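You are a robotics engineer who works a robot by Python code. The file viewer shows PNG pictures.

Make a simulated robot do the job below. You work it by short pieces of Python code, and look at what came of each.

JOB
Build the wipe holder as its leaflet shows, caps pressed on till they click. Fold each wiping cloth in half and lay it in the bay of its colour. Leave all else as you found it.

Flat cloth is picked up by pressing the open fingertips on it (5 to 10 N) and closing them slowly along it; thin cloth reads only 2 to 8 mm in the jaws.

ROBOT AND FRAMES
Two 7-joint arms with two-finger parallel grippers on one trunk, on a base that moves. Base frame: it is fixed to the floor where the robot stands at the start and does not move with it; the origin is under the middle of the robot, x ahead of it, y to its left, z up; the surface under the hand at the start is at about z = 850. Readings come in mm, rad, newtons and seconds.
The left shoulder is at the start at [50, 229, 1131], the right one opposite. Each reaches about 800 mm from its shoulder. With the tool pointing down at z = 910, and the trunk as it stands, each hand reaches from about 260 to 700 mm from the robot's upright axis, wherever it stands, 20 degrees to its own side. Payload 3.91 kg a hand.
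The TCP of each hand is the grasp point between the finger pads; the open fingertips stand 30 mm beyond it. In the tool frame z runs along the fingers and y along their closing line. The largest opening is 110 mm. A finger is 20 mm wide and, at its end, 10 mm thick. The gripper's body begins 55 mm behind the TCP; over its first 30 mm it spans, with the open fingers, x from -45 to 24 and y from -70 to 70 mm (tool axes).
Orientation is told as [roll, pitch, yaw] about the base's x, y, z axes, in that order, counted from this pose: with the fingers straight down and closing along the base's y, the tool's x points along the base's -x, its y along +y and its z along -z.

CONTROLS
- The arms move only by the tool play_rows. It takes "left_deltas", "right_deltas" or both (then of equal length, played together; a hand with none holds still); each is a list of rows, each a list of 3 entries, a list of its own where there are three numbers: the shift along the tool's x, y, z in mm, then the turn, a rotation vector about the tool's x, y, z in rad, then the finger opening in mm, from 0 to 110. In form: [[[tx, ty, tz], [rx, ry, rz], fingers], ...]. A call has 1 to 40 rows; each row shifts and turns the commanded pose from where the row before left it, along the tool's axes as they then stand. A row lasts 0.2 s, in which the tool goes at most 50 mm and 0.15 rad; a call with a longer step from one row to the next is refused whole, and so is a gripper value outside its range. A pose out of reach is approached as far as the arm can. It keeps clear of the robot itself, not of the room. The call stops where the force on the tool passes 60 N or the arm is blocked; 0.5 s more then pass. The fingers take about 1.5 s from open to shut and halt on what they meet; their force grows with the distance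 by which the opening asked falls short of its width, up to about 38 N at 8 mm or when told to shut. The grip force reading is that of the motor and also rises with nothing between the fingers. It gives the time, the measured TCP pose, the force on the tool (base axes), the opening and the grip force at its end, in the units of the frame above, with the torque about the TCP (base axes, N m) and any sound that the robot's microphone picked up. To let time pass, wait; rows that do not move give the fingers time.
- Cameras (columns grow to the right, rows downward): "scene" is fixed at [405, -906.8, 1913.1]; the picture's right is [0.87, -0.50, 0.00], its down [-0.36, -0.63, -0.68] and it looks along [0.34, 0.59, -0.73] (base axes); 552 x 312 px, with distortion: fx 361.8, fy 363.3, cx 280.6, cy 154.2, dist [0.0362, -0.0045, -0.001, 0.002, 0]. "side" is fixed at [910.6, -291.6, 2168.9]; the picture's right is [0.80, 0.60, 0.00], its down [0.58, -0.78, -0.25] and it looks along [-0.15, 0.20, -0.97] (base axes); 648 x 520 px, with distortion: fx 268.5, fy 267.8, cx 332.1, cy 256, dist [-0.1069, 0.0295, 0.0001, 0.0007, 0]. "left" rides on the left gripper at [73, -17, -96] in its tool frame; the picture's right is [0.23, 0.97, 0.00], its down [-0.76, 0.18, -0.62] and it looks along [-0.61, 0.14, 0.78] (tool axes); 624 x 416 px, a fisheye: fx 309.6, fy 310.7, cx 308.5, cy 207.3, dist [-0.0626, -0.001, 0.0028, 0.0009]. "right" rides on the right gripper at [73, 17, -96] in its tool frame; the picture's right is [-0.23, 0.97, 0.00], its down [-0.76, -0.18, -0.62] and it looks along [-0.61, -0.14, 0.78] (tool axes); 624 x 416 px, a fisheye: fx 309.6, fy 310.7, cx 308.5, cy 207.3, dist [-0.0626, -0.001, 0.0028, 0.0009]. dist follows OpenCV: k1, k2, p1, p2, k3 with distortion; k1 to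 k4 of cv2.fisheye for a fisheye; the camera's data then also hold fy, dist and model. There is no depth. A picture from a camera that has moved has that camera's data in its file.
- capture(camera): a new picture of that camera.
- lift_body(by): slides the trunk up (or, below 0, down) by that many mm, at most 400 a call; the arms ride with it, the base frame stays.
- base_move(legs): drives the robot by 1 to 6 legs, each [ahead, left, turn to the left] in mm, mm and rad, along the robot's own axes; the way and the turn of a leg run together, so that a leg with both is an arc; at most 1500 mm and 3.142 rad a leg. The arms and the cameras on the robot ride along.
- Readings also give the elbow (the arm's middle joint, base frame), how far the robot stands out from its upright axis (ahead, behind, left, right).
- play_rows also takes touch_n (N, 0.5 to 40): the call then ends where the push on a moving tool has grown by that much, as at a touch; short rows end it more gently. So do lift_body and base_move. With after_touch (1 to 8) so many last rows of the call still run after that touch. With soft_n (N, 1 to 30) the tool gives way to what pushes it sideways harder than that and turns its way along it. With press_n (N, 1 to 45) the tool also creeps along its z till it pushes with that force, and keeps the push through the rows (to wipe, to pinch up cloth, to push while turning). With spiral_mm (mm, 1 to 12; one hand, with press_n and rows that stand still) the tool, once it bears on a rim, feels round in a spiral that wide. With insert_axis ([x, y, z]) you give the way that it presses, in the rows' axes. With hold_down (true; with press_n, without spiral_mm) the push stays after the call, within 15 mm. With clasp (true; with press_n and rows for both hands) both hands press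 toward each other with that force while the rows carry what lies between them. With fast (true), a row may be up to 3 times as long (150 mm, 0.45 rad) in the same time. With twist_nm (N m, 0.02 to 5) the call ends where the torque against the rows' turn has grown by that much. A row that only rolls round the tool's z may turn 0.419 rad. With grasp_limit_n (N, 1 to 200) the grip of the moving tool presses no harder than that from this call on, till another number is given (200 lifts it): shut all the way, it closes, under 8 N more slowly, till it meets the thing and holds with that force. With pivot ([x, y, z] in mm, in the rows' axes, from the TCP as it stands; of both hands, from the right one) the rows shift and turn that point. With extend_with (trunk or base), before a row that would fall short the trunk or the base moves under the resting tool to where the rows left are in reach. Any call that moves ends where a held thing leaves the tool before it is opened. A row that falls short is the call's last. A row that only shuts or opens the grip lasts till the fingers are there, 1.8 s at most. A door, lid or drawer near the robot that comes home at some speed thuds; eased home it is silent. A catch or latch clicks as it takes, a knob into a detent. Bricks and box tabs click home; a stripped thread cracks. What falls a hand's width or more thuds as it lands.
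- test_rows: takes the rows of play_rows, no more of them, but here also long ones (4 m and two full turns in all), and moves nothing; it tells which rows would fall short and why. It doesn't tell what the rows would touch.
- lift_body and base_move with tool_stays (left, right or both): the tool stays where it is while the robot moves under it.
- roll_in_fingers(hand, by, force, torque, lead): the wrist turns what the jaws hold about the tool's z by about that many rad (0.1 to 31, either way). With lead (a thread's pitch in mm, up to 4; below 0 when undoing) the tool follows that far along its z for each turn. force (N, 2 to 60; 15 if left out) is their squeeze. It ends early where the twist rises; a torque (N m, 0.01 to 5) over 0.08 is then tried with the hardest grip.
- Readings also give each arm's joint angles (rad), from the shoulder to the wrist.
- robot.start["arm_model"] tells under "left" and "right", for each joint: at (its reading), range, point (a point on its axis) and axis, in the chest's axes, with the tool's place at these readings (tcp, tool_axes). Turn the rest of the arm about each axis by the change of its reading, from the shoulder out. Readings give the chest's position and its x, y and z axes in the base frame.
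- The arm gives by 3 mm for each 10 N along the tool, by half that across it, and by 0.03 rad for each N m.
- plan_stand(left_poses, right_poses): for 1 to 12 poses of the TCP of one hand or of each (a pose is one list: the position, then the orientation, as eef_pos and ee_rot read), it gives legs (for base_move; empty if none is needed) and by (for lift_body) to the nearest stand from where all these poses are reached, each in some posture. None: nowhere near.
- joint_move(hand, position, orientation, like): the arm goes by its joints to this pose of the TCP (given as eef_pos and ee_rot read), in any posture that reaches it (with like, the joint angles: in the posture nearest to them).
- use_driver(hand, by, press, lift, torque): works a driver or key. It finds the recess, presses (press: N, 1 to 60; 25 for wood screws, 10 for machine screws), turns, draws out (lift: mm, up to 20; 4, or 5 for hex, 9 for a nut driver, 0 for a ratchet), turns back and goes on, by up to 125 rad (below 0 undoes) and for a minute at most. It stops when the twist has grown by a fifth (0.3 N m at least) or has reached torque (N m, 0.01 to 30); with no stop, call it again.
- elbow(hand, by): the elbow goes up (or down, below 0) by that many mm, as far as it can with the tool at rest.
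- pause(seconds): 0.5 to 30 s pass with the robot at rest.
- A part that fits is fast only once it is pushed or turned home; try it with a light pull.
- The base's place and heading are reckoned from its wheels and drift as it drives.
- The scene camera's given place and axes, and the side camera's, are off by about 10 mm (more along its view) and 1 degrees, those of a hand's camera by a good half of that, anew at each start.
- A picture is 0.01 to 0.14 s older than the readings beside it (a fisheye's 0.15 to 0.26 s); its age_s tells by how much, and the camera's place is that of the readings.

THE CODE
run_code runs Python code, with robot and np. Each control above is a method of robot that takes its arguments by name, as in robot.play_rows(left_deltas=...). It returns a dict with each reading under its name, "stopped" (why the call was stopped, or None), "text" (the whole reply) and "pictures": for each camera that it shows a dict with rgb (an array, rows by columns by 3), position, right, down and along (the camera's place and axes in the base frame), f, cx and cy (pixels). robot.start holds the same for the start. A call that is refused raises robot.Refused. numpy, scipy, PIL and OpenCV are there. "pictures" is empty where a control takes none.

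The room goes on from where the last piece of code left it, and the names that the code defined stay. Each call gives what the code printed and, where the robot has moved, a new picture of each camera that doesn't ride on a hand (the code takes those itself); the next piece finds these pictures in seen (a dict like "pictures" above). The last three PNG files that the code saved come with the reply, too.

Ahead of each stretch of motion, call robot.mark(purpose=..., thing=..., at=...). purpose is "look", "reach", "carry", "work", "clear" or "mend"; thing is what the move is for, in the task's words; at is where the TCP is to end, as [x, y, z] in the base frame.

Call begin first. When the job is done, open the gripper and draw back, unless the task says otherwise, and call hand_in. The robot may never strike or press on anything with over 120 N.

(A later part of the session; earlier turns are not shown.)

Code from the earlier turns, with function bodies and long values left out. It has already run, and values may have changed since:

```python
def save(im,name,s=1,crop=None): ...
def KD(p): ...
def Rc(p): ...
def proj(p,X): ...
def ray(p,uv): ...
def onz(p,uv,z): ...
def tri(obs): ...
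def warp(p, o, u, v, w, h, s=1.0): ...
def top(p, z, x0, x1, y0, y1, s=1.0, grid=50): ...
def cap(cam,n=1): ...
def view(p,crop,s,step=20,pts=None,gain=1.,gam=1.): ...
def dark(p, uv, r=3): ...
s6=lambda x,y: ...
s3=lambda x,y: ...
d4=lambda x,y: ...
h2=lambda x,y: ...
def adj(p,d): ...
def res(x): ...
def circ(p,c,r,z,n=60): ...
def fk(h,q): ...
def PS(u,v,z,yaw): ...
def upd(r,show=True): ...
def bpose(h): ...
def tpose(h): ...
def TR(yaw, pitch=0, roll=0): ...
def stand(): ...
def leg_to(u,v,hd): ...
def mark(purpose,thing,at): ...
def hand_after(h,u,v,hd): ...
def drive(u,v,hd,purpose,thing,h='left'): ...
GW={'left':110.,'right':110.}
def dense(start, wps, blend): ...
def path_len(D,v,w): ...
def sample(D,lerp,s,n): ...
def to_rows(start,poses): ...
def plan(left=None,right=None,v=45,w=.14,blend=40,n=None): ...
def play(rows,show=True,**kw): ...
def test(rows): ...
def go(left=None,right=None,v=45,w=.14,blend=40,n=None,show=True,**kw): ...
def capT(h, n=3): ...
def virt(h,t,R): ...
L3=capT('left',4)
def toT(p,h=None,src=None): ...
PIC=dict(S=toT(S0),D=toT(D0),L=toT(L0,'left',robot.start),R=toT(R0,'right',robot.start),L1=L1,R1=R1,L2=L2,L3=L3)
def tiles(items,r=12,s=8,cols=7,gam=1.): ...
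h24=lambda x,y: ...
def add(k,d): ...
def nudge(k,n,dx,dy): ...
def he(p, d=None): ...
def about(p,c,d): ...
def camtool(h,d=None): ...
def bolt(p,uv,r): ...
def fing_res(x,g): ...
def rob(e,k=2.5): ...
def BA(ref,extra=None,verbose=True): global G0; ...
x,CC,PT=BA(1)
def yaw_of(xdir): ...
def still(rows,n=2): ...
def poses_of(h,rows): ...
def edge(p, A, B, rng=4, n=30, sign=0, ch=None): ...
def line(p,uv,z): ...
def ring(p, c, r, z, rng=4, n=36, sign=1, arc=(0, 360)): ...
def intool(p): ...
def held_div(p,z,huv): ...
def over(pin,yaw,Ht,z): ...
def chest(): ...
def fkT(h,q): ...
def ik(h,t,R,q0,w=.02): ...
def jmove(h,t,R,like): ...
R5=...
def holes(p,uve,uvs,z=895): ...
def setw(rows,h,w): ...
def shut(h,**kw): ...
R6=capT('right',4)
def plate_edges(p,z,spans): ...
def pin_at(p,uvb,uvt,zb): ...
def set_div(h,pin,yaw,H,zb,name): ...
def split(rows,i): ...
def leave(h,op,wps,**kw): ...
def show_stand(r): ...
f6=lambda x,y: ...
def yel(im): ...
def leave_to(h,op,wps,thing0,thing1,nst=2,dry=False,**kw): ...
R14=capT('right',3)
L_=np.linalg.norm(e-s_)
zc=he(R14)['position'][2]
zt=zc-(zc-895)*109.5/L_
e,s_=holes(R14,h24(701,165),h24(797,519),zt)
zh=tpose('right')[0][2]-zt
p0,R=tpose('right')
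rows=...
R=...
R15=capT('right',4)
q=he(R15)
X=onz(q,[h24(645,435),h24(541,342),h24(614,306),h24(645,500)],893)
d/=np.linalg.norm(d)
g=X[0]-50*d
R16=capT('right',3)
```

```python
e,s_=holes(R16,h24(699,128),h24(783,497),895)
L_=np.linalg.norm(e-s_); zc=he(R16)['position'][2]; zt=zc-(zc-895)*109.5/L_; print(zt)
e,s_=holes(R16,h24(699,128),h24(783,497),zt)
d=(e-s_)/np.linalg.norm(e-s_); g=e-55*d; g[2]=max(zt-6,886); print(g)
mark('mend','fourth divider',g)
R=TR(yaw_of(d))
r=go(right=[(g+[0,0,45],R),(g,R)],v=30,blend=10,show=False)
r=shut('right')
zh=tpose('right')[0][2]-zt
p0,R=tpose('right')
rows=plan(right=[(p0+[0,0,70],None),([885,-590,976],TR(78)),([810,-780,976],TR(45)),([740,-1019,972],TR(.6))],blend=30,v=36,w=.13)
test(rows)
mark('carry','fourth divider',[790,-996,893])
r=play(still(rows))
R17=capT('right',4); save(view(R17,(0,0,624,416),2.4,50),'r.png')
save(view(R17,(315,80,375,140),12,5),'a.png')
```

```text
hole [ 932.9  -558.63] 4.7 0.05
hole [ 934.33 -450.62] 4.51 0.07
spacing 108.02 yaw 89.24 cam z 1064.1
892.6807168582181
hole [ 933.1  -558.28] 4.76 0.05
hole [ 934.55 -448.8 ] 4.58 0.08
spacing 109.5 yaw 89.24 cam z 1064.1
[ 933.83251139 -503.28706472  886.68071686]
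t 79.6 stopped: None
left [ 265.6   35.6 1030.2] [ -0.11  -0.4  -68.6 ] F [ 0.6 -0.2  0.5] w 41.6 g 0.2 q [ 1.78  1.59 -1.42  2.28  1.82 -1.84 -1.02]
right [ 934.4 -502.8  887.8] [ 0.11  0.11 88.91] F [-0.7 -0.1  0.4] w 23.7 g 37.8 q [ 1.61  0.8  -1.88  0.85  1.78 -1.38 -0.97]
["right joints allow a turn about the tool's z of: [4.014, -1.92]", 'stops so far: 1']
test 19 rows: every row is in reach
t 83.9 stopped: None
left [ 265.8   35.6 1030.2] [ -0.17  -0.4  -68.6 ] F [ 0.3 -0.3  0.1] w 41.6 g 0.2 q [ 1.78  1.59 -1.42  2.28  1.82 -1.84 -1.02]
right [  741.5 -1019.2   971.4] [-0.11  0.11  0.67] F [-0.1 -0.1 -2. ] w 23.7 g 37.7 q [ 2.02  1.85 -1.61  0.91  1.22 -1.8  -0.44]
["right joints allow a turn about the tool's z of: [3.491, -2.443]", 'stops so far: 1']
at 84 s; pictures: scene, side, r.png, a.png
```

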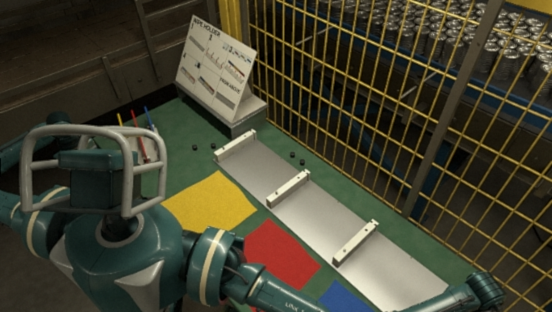

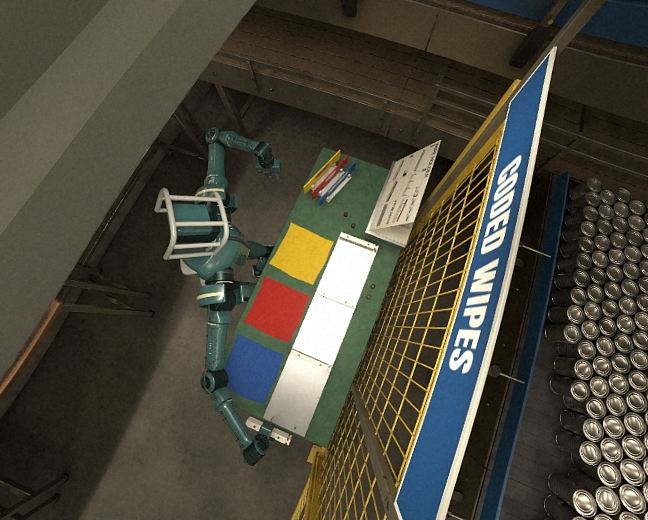

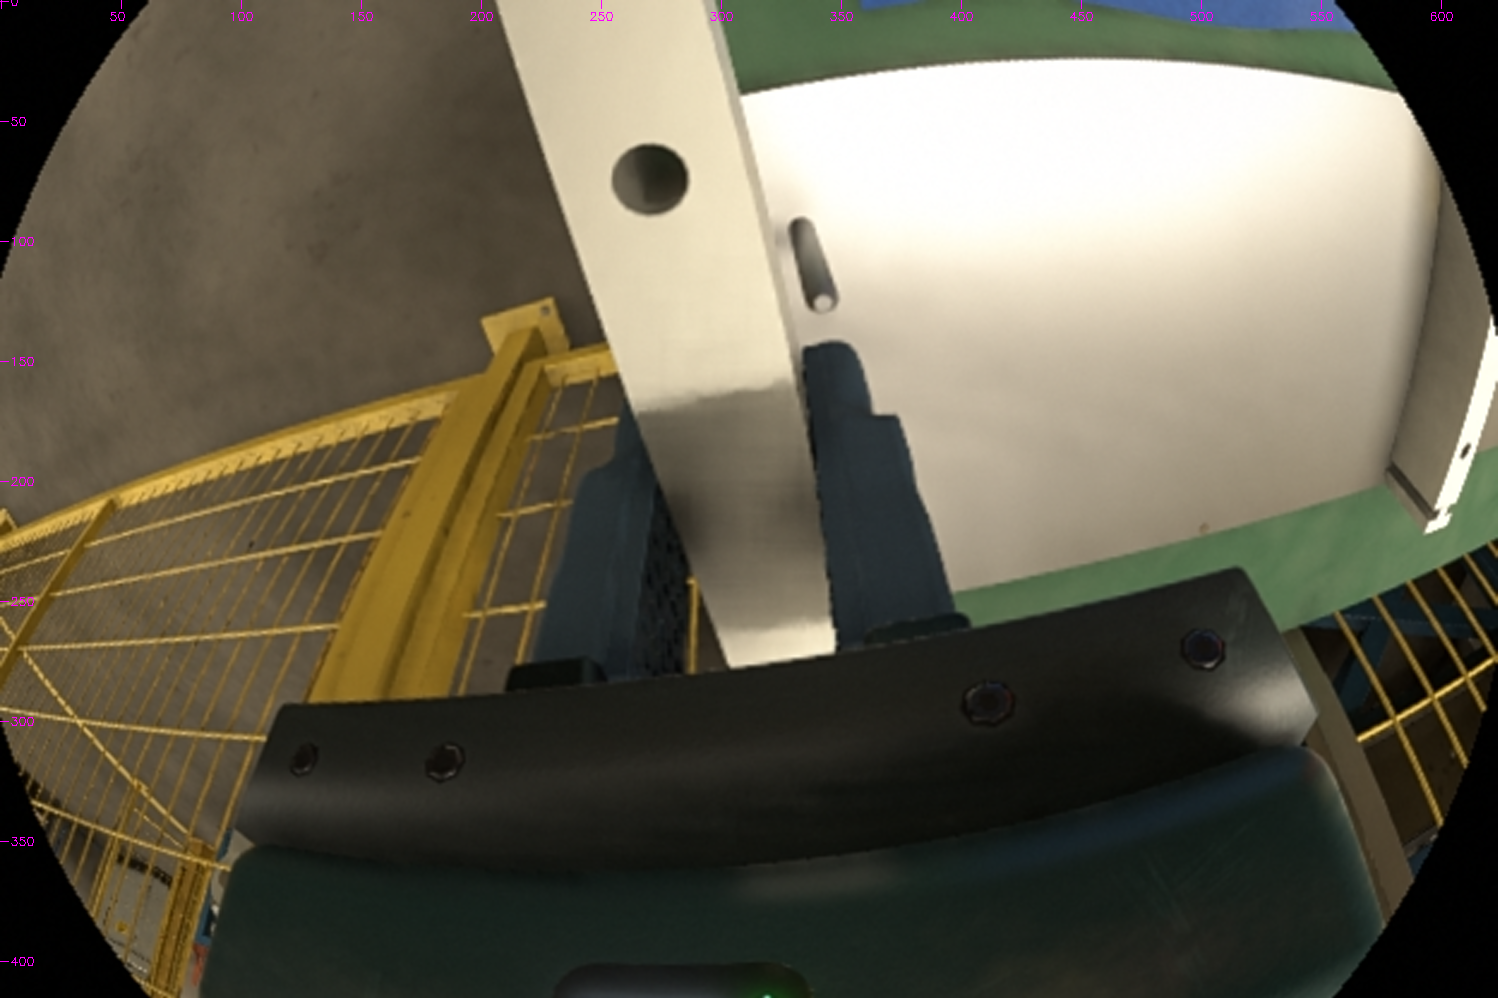

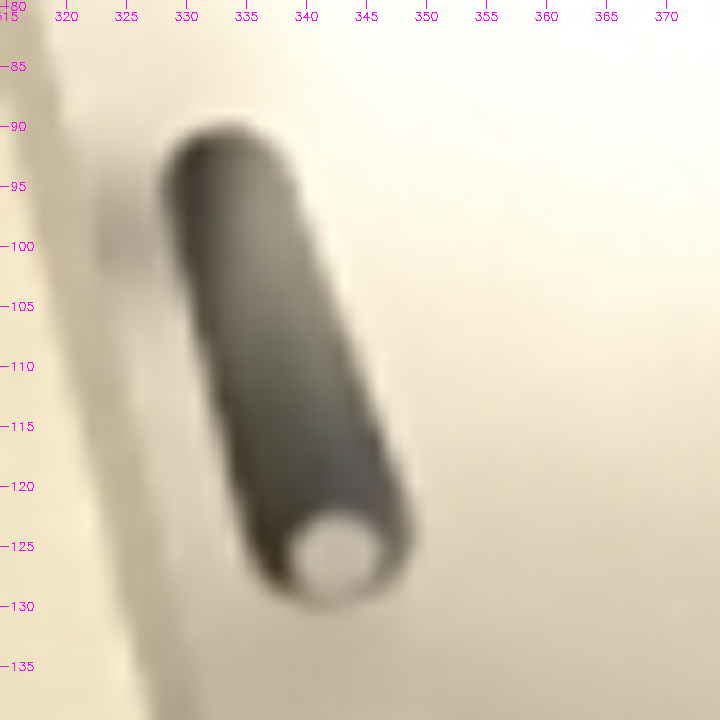

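```python
H=held_div(R17,zh,h24(650,179))
E=plate_edges(R17,853.5,[(693,-980,-750),(903,-930,-730)])
pin=pin_at(R17,(333.3,95.0),(342.4,125.6),853.5)
if abs(H[1])<1.5 and abs(E[0][1]-.7)<.7:
    r=set_div('right',pin+[-.5,.4],E[0][1]+.2,H,853.5,'fourth divider')
    R18=capT('right',3); save(view(R18,(180,0,440,200),4,50),'r.png')
```

```text
hole [55.21 -0.46] 4.84 0.02 [(array([ 25.11, -12.4 ]), -0.23, np.float64(0.04), np.int64(33)), (array([19.99, 11.32]), 0.83, np.float64(0.3), np.int64(40))]
edge [ 689.7 -864.2] 0.67 0.08 30
edge [ 896.6 -833.8] 1.69 0.12 29
pin base [  736.2  -1001.66   853.5 ] top [  737.14 -1000.52   909.5 ]
err [-0.12 -0.57 -0.04] [ 0.18 -0.23 -0.08] seat at 893.6192831417817
t 88.5 stopped: stopped in row 15 (right hand): the force on the tool changed by as much as was asked; the commanded pose now lies on the row's line, as far along as the tool got
left [ 265.3   35.7 1030.1] [ -0.11  -0.4  -68.6 ] F [ 0.3 -0.2  0.4] w 41.6 g 0.1 q [ 1.78  1.59 -1.41  2.28  1.82 -1.84 -1.02]
right [ 791.7 -999.4  896.9] [ 0.   -0.29  0.9 ] F [-2.4 -0.1  0.8] w 23.7 g 38.2 q [ 1.92  1.68 -2.02  0.71  1.62 -1.47 -0.42]
["right joints allow a turn about the tool's z of: [3.316, -2.443]", 'stops so far: 1', "stopped in row 15 (right hand): the force on the tool changed by as much as was asked; the commanded pose now lies on the row's line, as far along as the tool got"]
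at 89 s; pictures: scene, side, r.png
```

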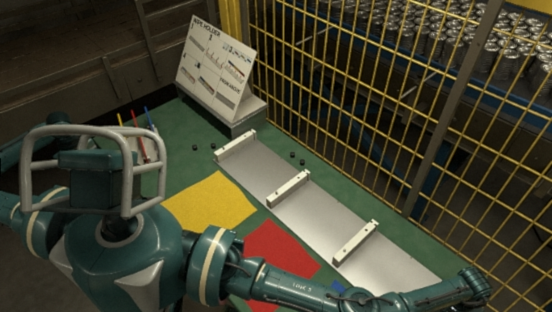

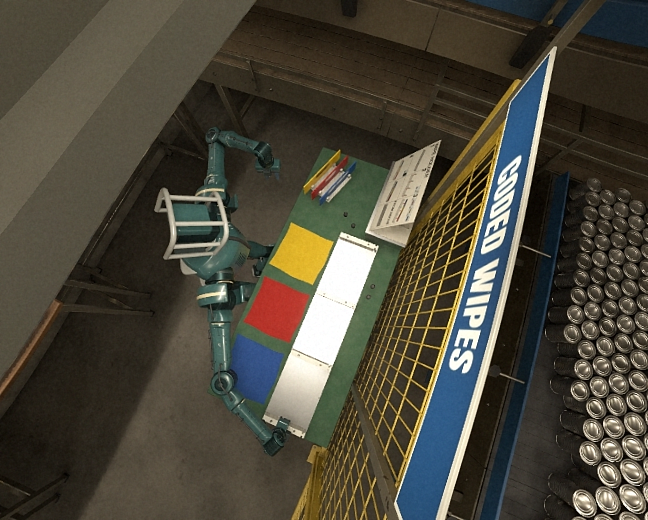

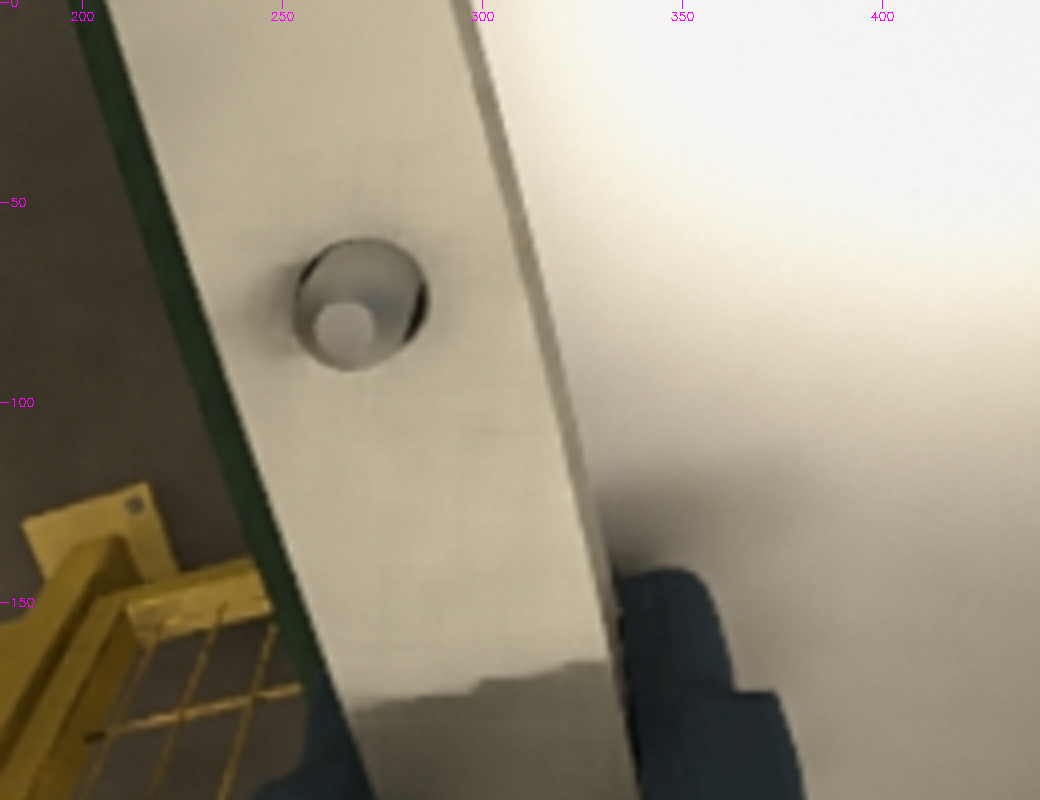

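```python
q=he(R16); im1=top(q,892.7,915,955,-470,-380,10,10)
q=he(L3); im2=top(q,894.5,678,718,90,180,10,10)
save(np.vstack([im1,im2]),'a.png')
L9=capT('left',3)
q=he(R6); save(top(q,937,440,580,0,200,6,20),'b.png')
for a,b in(('PyR','PyL'),('PrR','PrL'),('PbR','PbL')): print(np.linalg.norm(PT[a]-PT[b]),(PT[a]+PT[b])/2,yaw_of(PT[b]-PT[a]))
```

```text
292.3974520068601 [464.77309345 210.57979552 942.45318297] -107.49620523752189
287.03584128352514 [516.89243612 191.3515379  943.69940749] -107.64577462416044
285.9826265784756 [567.20209054 174.97555449 944.76646394] -107.8346736109089
at 89 s; pictures: a.png, b.png
```

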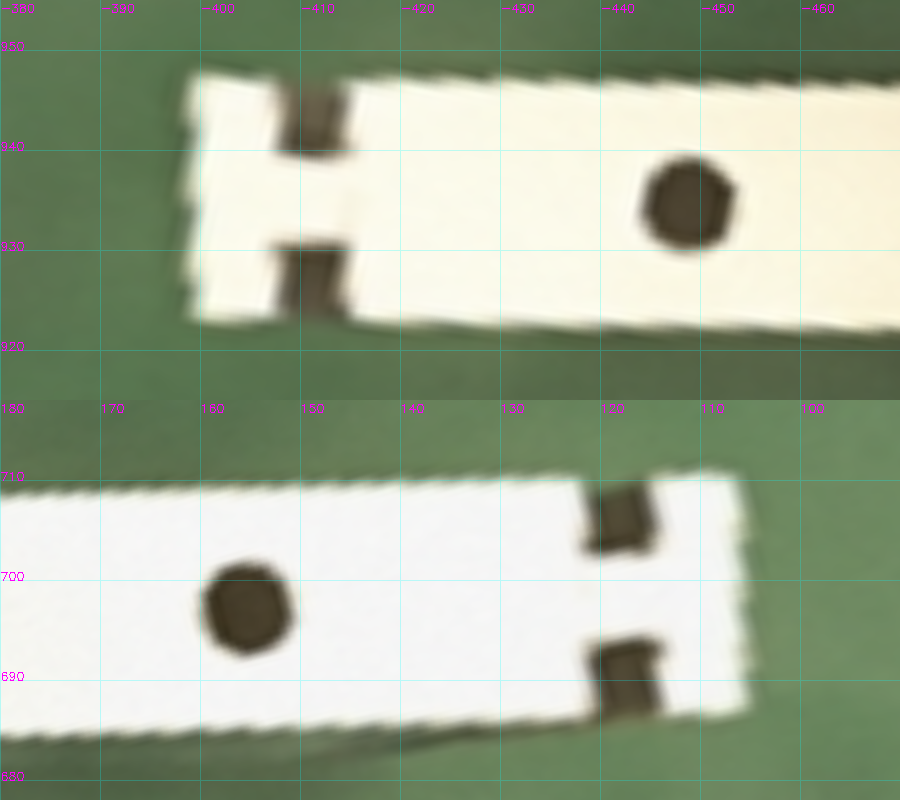

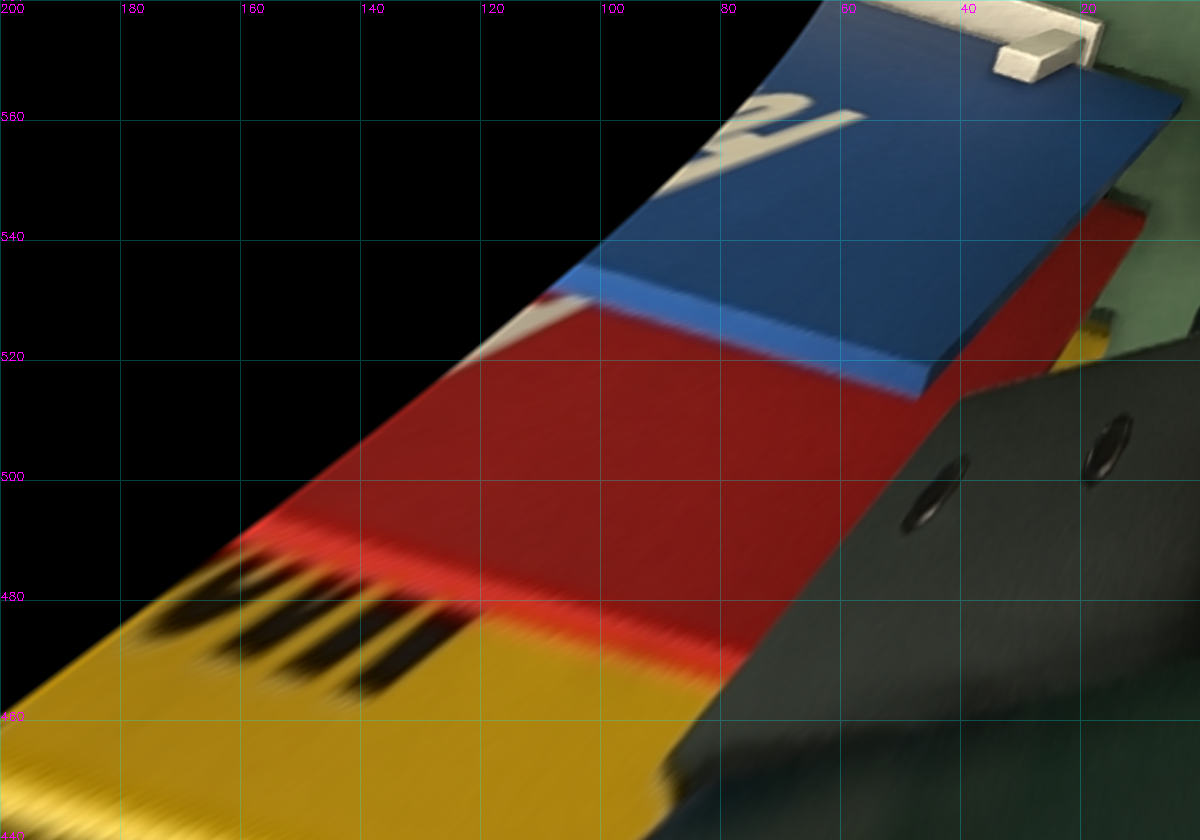

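```python
p0,R=tpose('right')
r=leave_to('right',46,[(p0+[0,0,55],None),([790,-960,1005],TR(5))],'fourth divider',None,blend=30,w=.145)
R19=capT('right',4); save(view(R19,(0,0,624,416),2.4,50),'r.png')
```

```text
test 4 rows: every row is in reach
t 90.5 stopped: None
left [ 265.8   35.4 1030.3] [ -0.17  -0.4  -68.65] F [ 0.3 -0.2  0.4] w 41.6 g 0.1 q [ 1.78  1.59 -1.42  2.28  1.82 -1.84 -1.02]
right [ 790.8 -959.4 1004. ] [0.11 0.11 4.97] F [ 0.1 -0.3 -0.2] w 45.5 g 0.2 q [ 1.96  1.72 -1.57  0.95  1.3  -1.85 -0.34]
["right joints allow a turn about the tool's z of: [3.316, -2.618]", 'stops so far: 1']
at 90 s; pictures: scene, side, r.png
```

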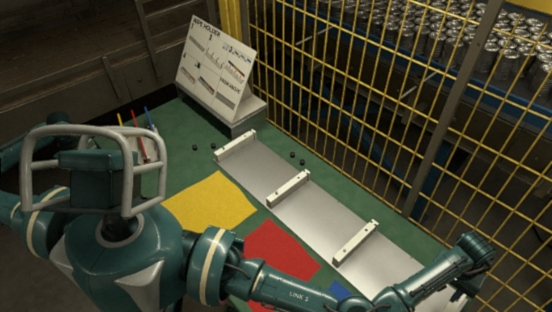

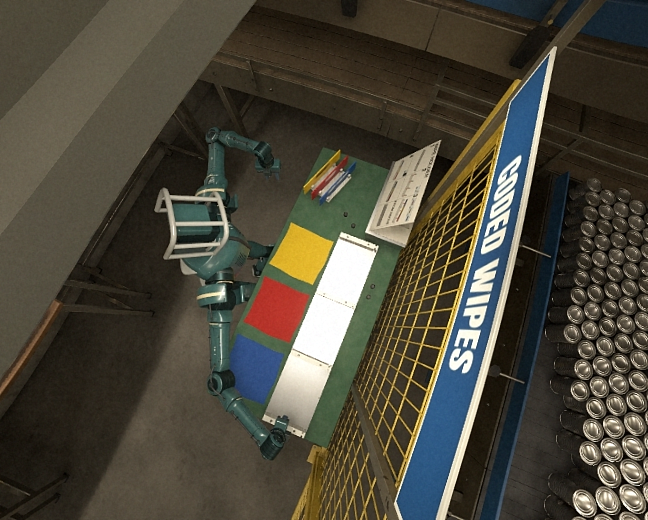

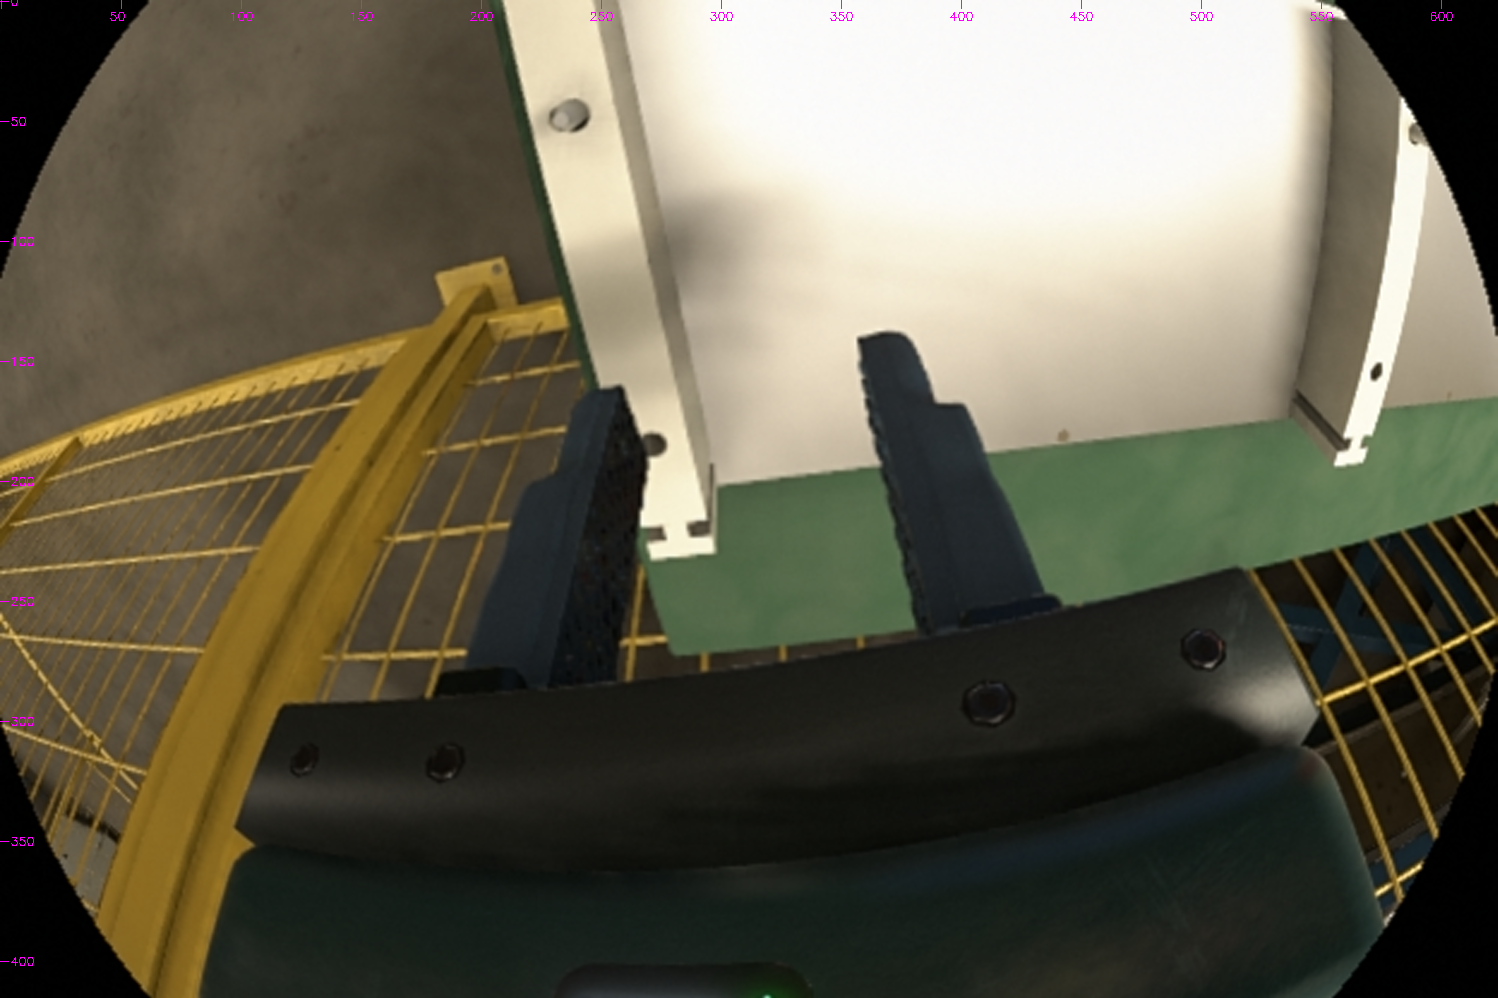

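```python
mark('clear','fourth divider',[665,-580,1030])
r=go(right=[([665,-580,1030],TR(80))],show=False)
r=drive(228,-265,-15,'reach','blue panel','left')
L10=capT('left',3); save(view(L10,(0,0,624,416),2,50),'l.png')
```

```text
t 95.7 stopped: None
left [ 610.8    4.2 1030.1] [  -0.17   -0.4  -116.61] F [ 0.1 -0.4  0.4] w 41.6 g 0.1 q [ 1.78  1.59 -1.41  2.28  1.82 -1.85 -1.02]
right [ 420.3 -703.5 1030.1] [ 0.4   0.29 32.01] F [-0.2 -0.   0. ] w 45.5 g 0.0 q [ 1.61  1.56 -1.26  2.22  1.79 -1.85 -0.15]
['stops so far: 1']
(array([ 231.4, -261.1, 1127. ]), -16.27) [288.1, -198.7, -0.043]
at 96 s; pictures: scene, side, l.png
```

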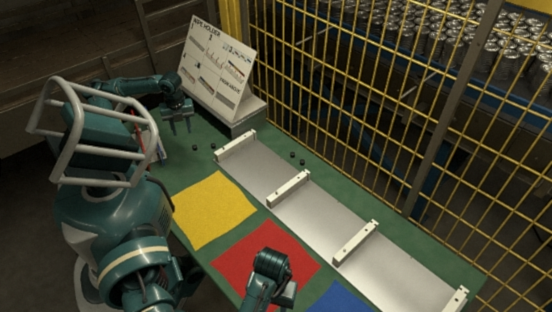

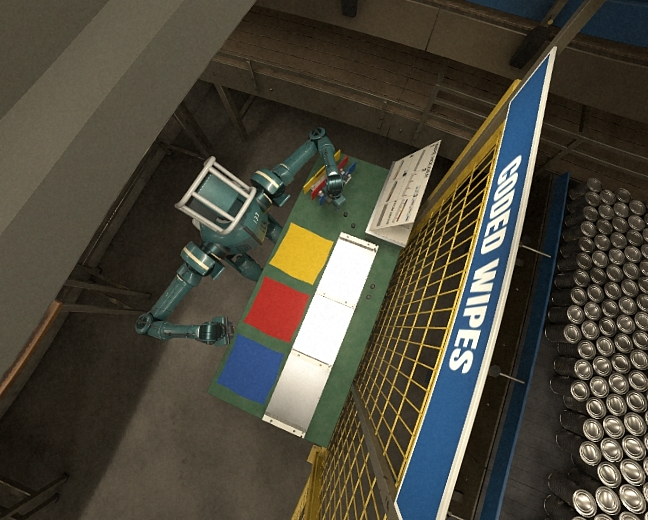

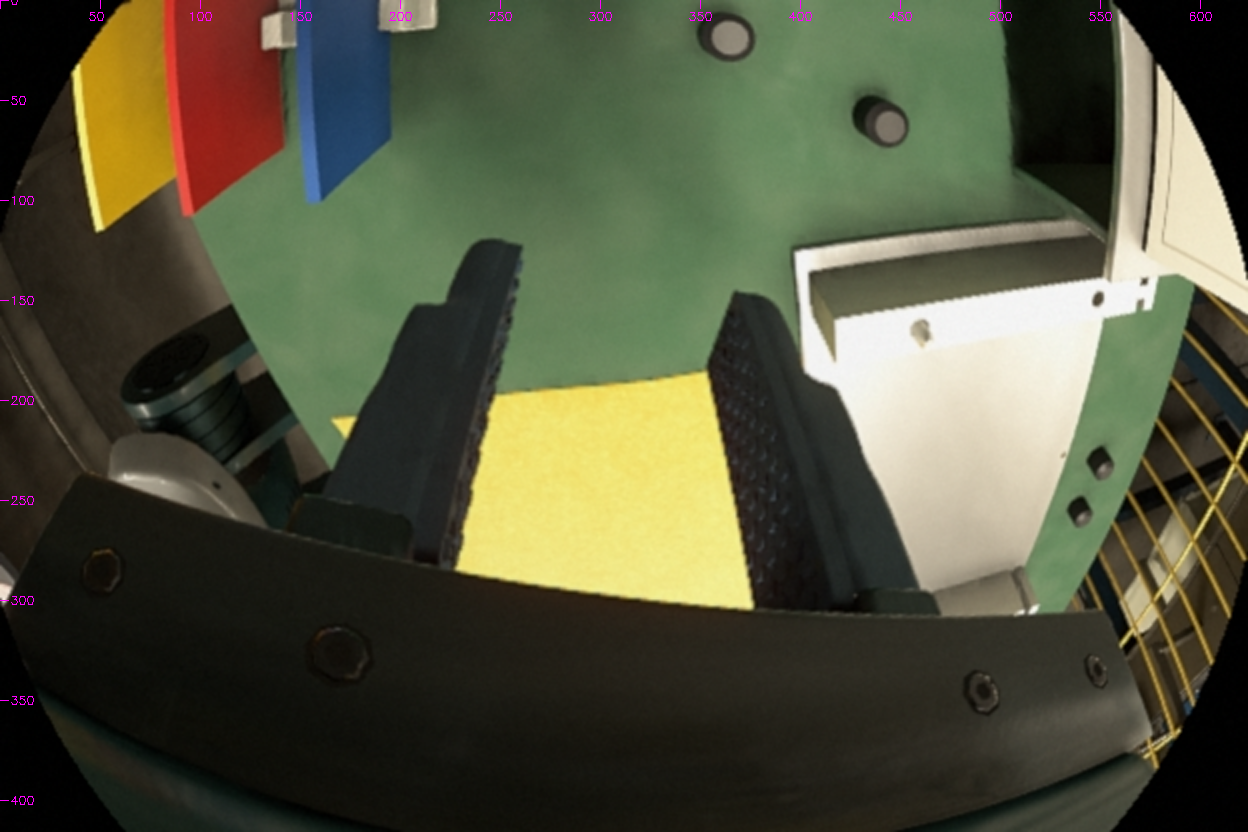

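```python
q=he(L10); print(onz(q,[h2(314,203),h2(189,216),h2(99,232)],941).round(1), onz(q,[h2(730,39),h2(888,126)],868).round(1))
mark('reach','blue panel',[565,173,1025])
r=play(still(plan(left=[([565,173,1025],TR(-107.8),28)],v=40)))
L11=capT('left',4); save(view(L11,(0,0,624,416),2.4,50),'l.png')
```

```text
[[521.5  34.8 941. ]
 [469.9  51.2 941. ]
 [417.5  67.5 941. ]] [[664.   41.6 868. ]
 [725.7  -2.4 868. ]]
t 97.5 stopped: None
left [ 565.4  173.6 1024.7] [   0.      0.   -108.02] F [0. 0. 0.] w 29.2 g 0.1 q [ 1.48  2.12 -1.21  2.13  1.77 -1.78 -1.56]
right [ 420.5 -703.4 1030. ] [ 0.4   0.29 32.01] F [-0.2 -0.1  0.1] w 45.5 g 0.0 q [ 1.61  1.56 -1.27  2.22  1.79 -1.85 -0.16]
["left joints allow a turn about the tool's z of: [1.396, -4.887]", 'stops so far: 1']
at 97 s; pictures: scene, side, l.png
```

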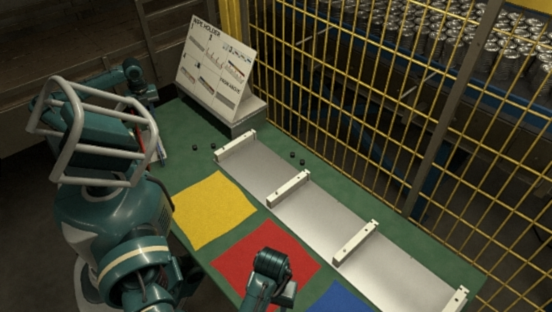

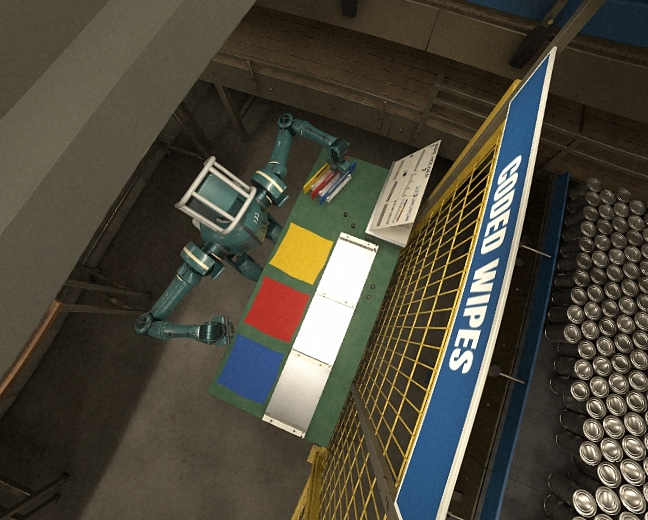

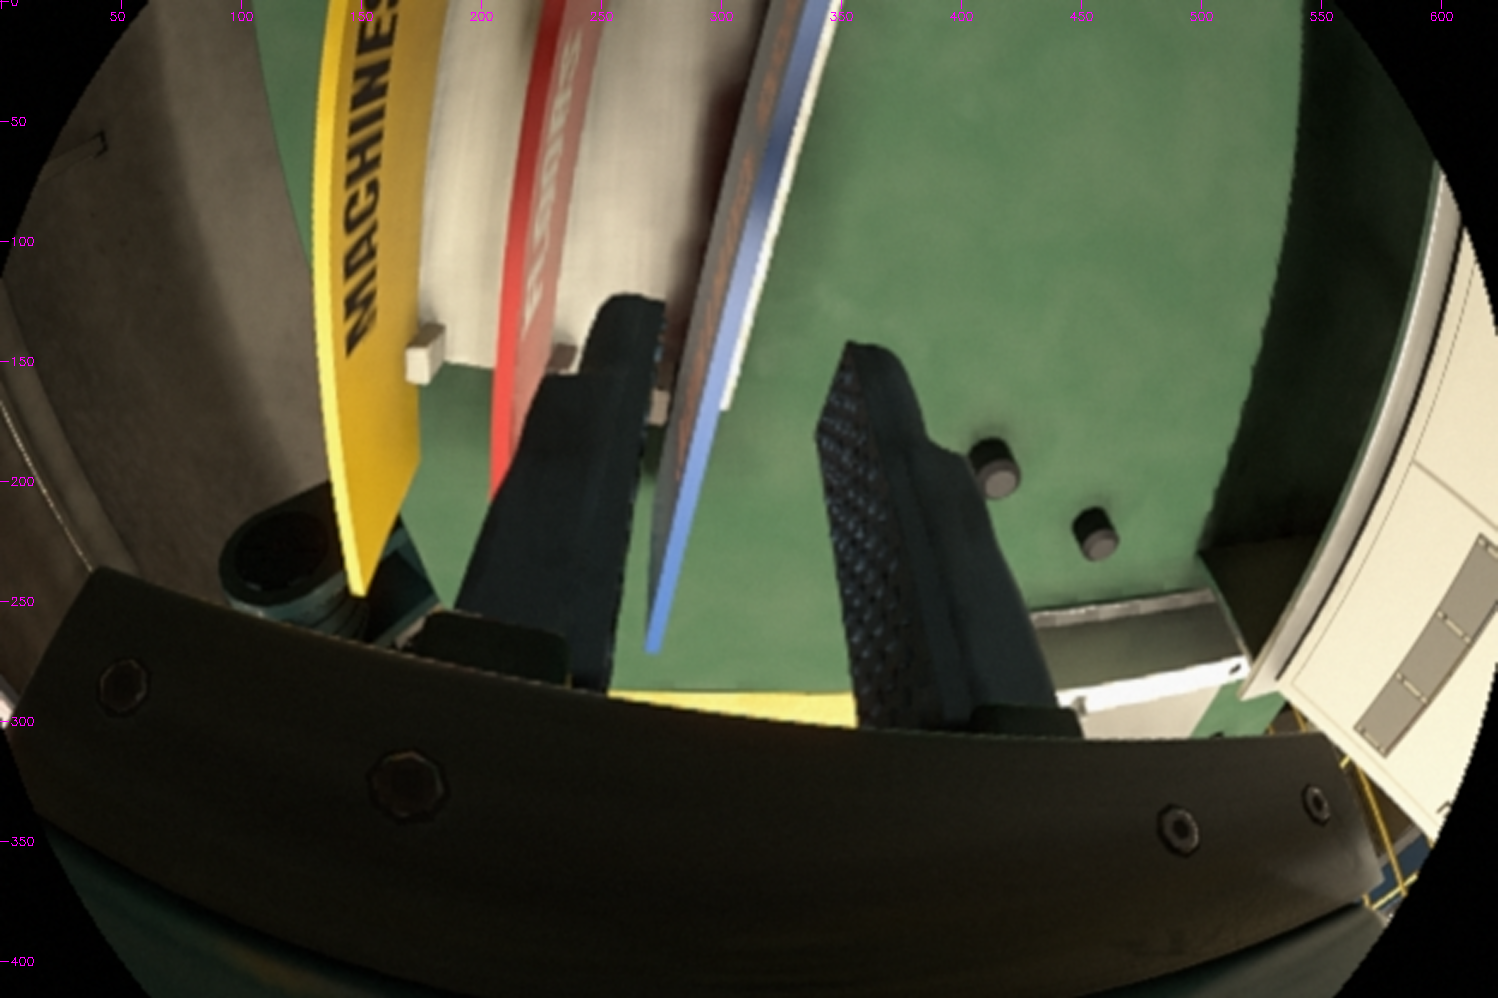

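```python
it=[('b10',L10,h2(314,202.5)),('r10',L10,h2(189,215.5)),('y10',L10,h2(99,231)),('b11',L11,h24(652,654)),('y11',L11,h24(358,596)),('c1',L10,h2(730,39)),('c2',L10,h2(888,126)),('c1',L11,h24(999,482)),('c2',L11,h24(1099,543)),
('yR0',PIC['L'],h2(453,266)),('yL0',PIC['L'],h2(1074,453)),('bR0',PIC['L'],h2(420,497)),('rR0',PIC['L'],h2(432,399)),('yb10',L10,h2(174,178)),('bb10',L10,h2(391,139)),('yb11',L11,h24(420,462))]
save(tiles(it,12,8,7,.7),'a.png')
a,b=he(L10),he(L11)
for i,j in((0,3),(2,4),(5,7),(6,8)): X,e=tri([(a,it[i][2]),(b,it[j][2])]); print(it[i][0],X.round(1),e)
for z in(938,940,942):
    X=onz(he(PIC['L']),[it[9][2],it[10][2]],z); print(z,X.round(1).tolist(),np.linalg.norm(X[0]-X[1]))
```

```text
b10 [522.5  35.2 940.1] [array([ 1.5, -1.4]), array([-1.2,  0.9])]
y10 [416.8  68.  939. ] [array([ 0.7, -0.8]), array([-0.7,  0.7])]
c1 [665.6  41.7 864.8] [array([ 1.3, -0.6]), array([-1.1,  0.3])]
c2 [729.5  -4.4 860.4] [array([ 0.6, -0.2]), array([-0.4,  0.1])]
938 [[419.9, 67.5, 938.0], [510.2, 355.9, 938.0]] 302.1522306124921
940 [[418.9, 68.1, 940.0], [508.3, 353.2, 940.0]] 298.7466277293752
942 [[418.0, 68.7, 942.0], [506.3, 350.5, 942.0]] 295.3410248462584
at 97 s; pictures: a.png
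```

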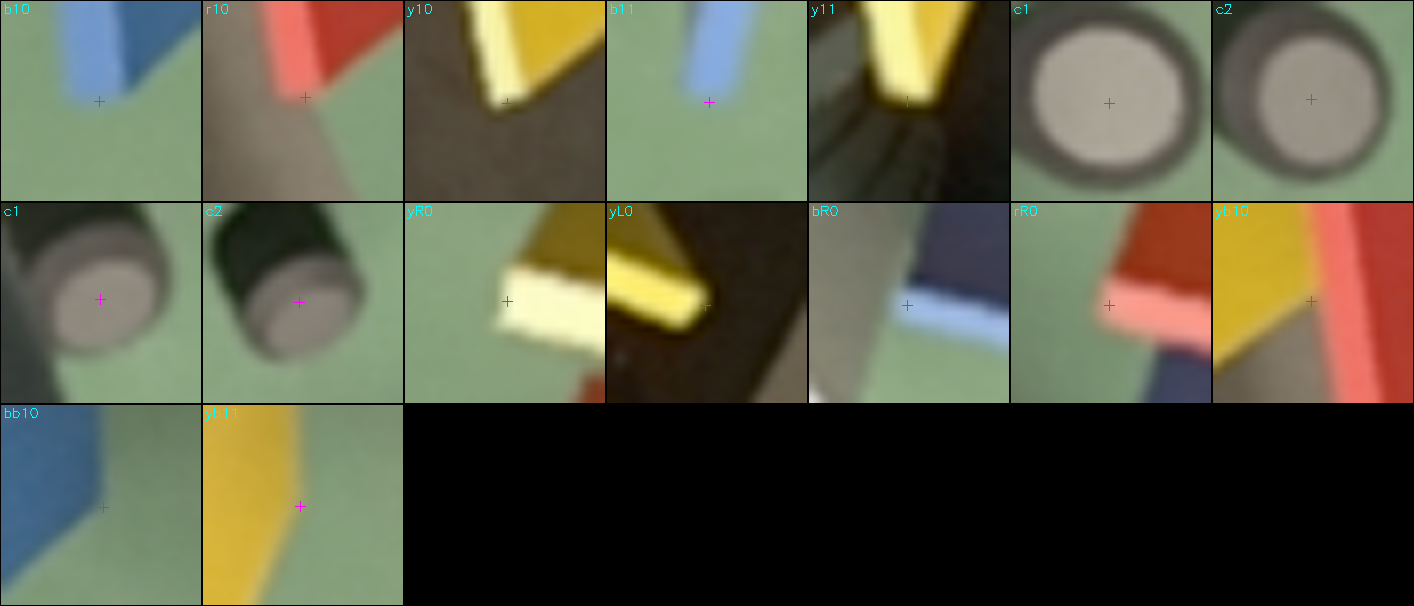

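```python
BLUE=[-1,0,1.]
q=he(L11); end=np.array([522.5,35.2,940]); d=np.array([np.sin(np.radians(17.8)),np.cos(np.radians(17.8)),0]); nrm=np.array([d[1],-d[0],0])
E=[]
for o in(-2.5,2.5):
    uv=edge(q,end+o*nrm+5*d,end+o*nrm+120*d,3,30,ch=BLUE); c,dd,s,n=line(q,uv,940); E.append((c,dd)); print(c,yaw_of(dd),s,n,(np.r_[c,940]-end)@nrm)
uv=edge(q,end+2.5*nrm+5*d,end+2.5*nrm+195*d,3,40,ch=BLUE); c,dd,s,n=line(q,uv,940); print(c,yaw_of(dd),s,n)
a=he(L10); rr=ray(a,h2(391,137))[0]; t=((end+2.5*nrm-a['position'])@nrm)/(rr@nrm); print('bottom',a['position']+t*rr, onz(a,[h2(391,137)],856))
```

```text
[539.24259164  95.46493476] -107.6904777345193 0.0912423845252052 30 -2.4815939954843813
[542.74887479  88.50869003] -107.88849631768932 0.05729747019536511 26 2.983332601199819
[555.83633324 129.69080285] -107.70113048674163 0.1164874225628056 39
bottom [525.86458105  37.50136511 873.09570825] [[518.77065911  35.57496803 856.        ]]
at 97 s; pictures: none, as the robot has not moved
```

```python
it=[('bT5',R5,h24(459,372)),('bB5',R5,h24(531,268)),('bT6',R6,h2(205,569)),('bB6',R6,h2(340,327)),('bT10',L10,h2(320,202)),('bB10',L10,h2(391,137)),('yT11',L11,h24(365,596)),('yB11',L11,h24(420,462)),('rT10',L10,h2(193,215)),('rB10',L10,h2(283,149)),('rB5',R5,h24(503,393)),('rB6',R6,h2(331,468))]
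save(tiles(it,14,8,6,.7),'a.png')
def rel(p,uvT,uvB):
    q=he(p); T=onz(q,[uvT],940)[0]; return q['position']-T, ray(q,uvB)[0]
def solve(L):
    A=np.zeros((3,3)); b=np.zeros(3)
    for o,dv_ in L: M=np.eye(3)-np.outer(dv_,dv_); A+=M; b+=M@o
    X=np.linalg.solve(A,b); return np.round([X@d,X@nrm,X[2]],1),[round(float(np.linalg.norm(np.cross(X-o,dv_))),1) for o,dv_ in L]
print(solve([rel(R5,it[0][2],it[1][2]),rel(R6,it[2][2],it[3][2]),rel(L10,it[4][2],it[5][2])]))
print(solve([rel(R5,it[0][2],it[1][2]),rel(L10,it[4][2],it[5][2])]))
```

```text
(array([  1.3,  -1.9, -77.3]), [1.0, 0.6, 0.4])
(array([  1. ,  -2.9, -80.4]), [0.4, 0.4])
at 97 s; pictures: a.png
```

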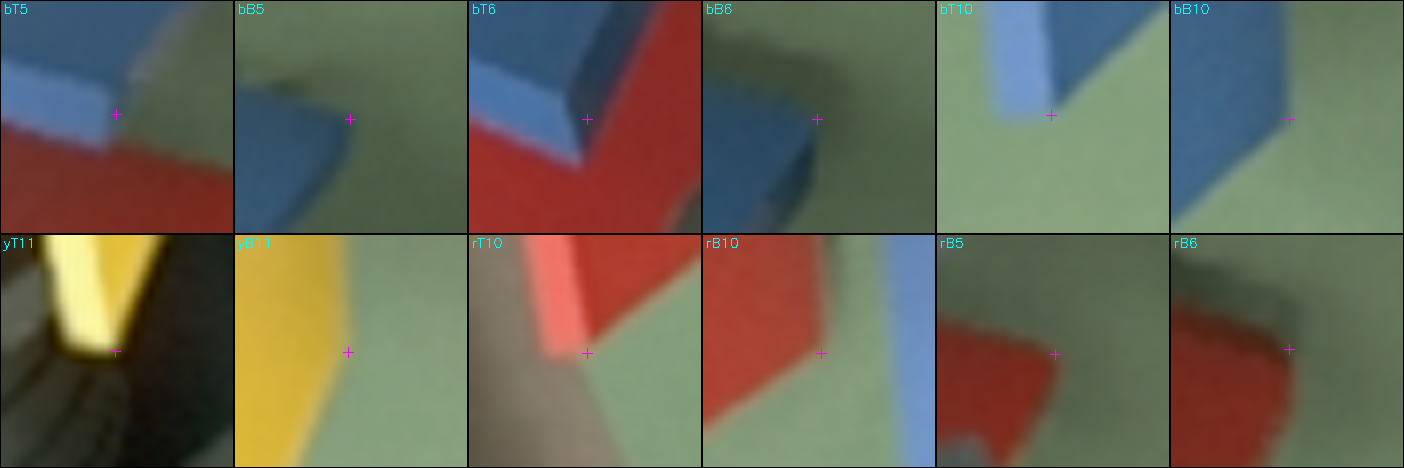

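```python
d=np.array([np.sin(np.radians(17.7)),np.cos(np.radians(17.7)),0]); nrm=np.array([d[1],-d[0],0])
g=end+147.3*d-.8*nrm; g[2]=930
mark('reach','blue panel',g)
R=TR(-107.7)
r=play(still(plan(left=[(g+[0,0,50],R),(g,R)],v=30,blend=10),1),show=False)
L12=capT('left',2)
r=shut('left')
t,Q=tpose('left'); print('end in tool',Q.T@(end-t))
L13=capT('left',3); save(np.hstack([view(L12,(200,0,450,320),3,50),view(L13,(200,0,450,320),3,50)]),'l.png')
```

```text
t 99.6 stopped: None
left [564.8 175.6 930. ] [  -0.29    0.   -107.5 ] F [-2.6  0.4  0.3] w 4.6 g 37.4 q [ 1.43  2.14 -1.52  2.17  1.6  -1.48 -1.57]
right [ 420.3 -703.2 1030.2] [ 0.4   0.29 32.01] F [-0.3  0.1 -0.1] w 45.5 g 0.1 q [ 1.61  1.56 -1.26  2.22  1.79 -1.85 -0.16]
["left joints allow a turn about the tool's z of: [1.396, -4.538]", 'stops so far: 1']
end in tool [-146.64805677    1.80171009  -10.00913363]
at 100 s; pictures: scene, side, l.png
```

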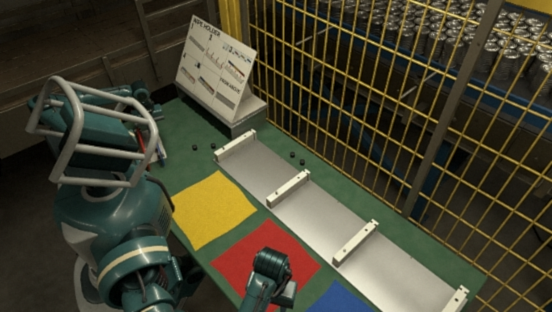

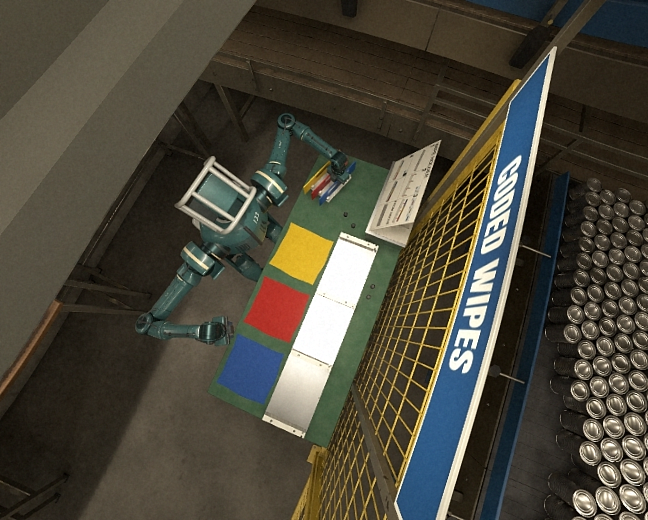

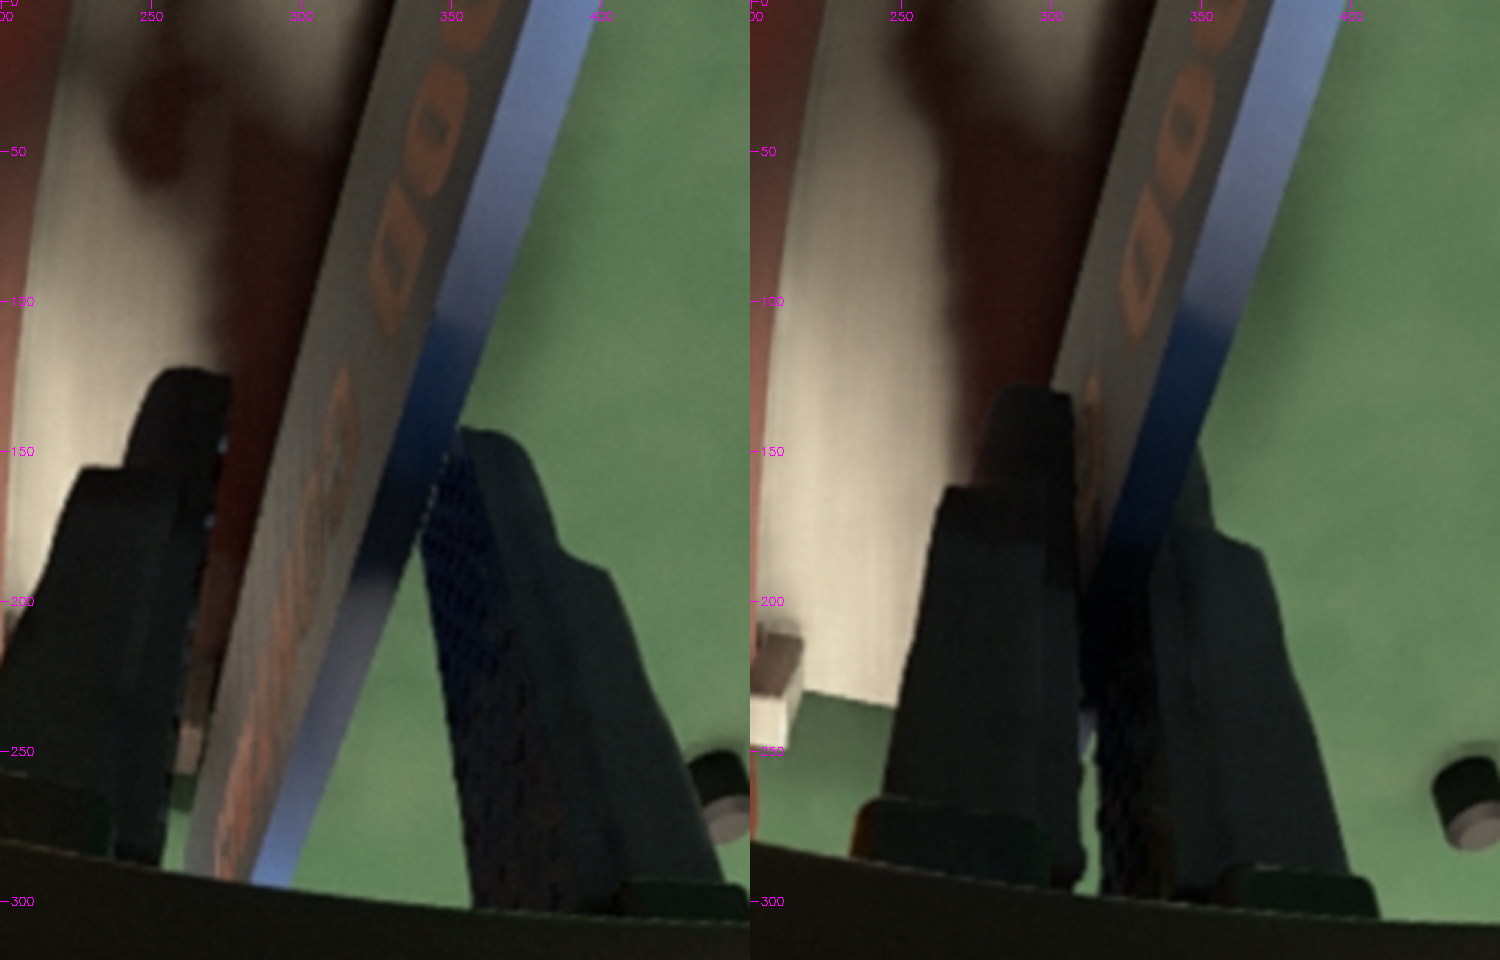

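```python
p0,R=tpose('left')
mark('carry','blue panel',[880,-237,926])
rows=plan(left=[(p0+[-.8,0,75],None),([650,70,1045],TR(-100)),([785,-150,1050],TR(-89.5))],blend=30,v=38)
test(rows)
r=play(still(rows))
L14=capT('left',6); save(view(L14,(0,0,624,416),2.4,50),'l.png')
```

```text
test 14 rows: every row is in reach
t 102.9 stopped: None
left [ 786.1 -149.9 1051.9] [  0.29   0.   -89.63] F [-0.2 -0.  -0.7] w 4.6 g 37.9 q [ 1.68  0.82 -1.36  1.54  1.64 -1.86 -0.54]
right [ 420.5 -703.3 1030.1] [ 0.4   0.29 32.01] F [-0.2 -0.4  0.1] w 45.5 g 0.0 q [ 1.62  1.56 -1.26  2.22  1.79 -1.86 -0.15]
["left joints allow a turn about the tool's z of: [2.443, -3.491]", 'stops so far: 1']
at 103 s; pictures: scene, side, l.png
```

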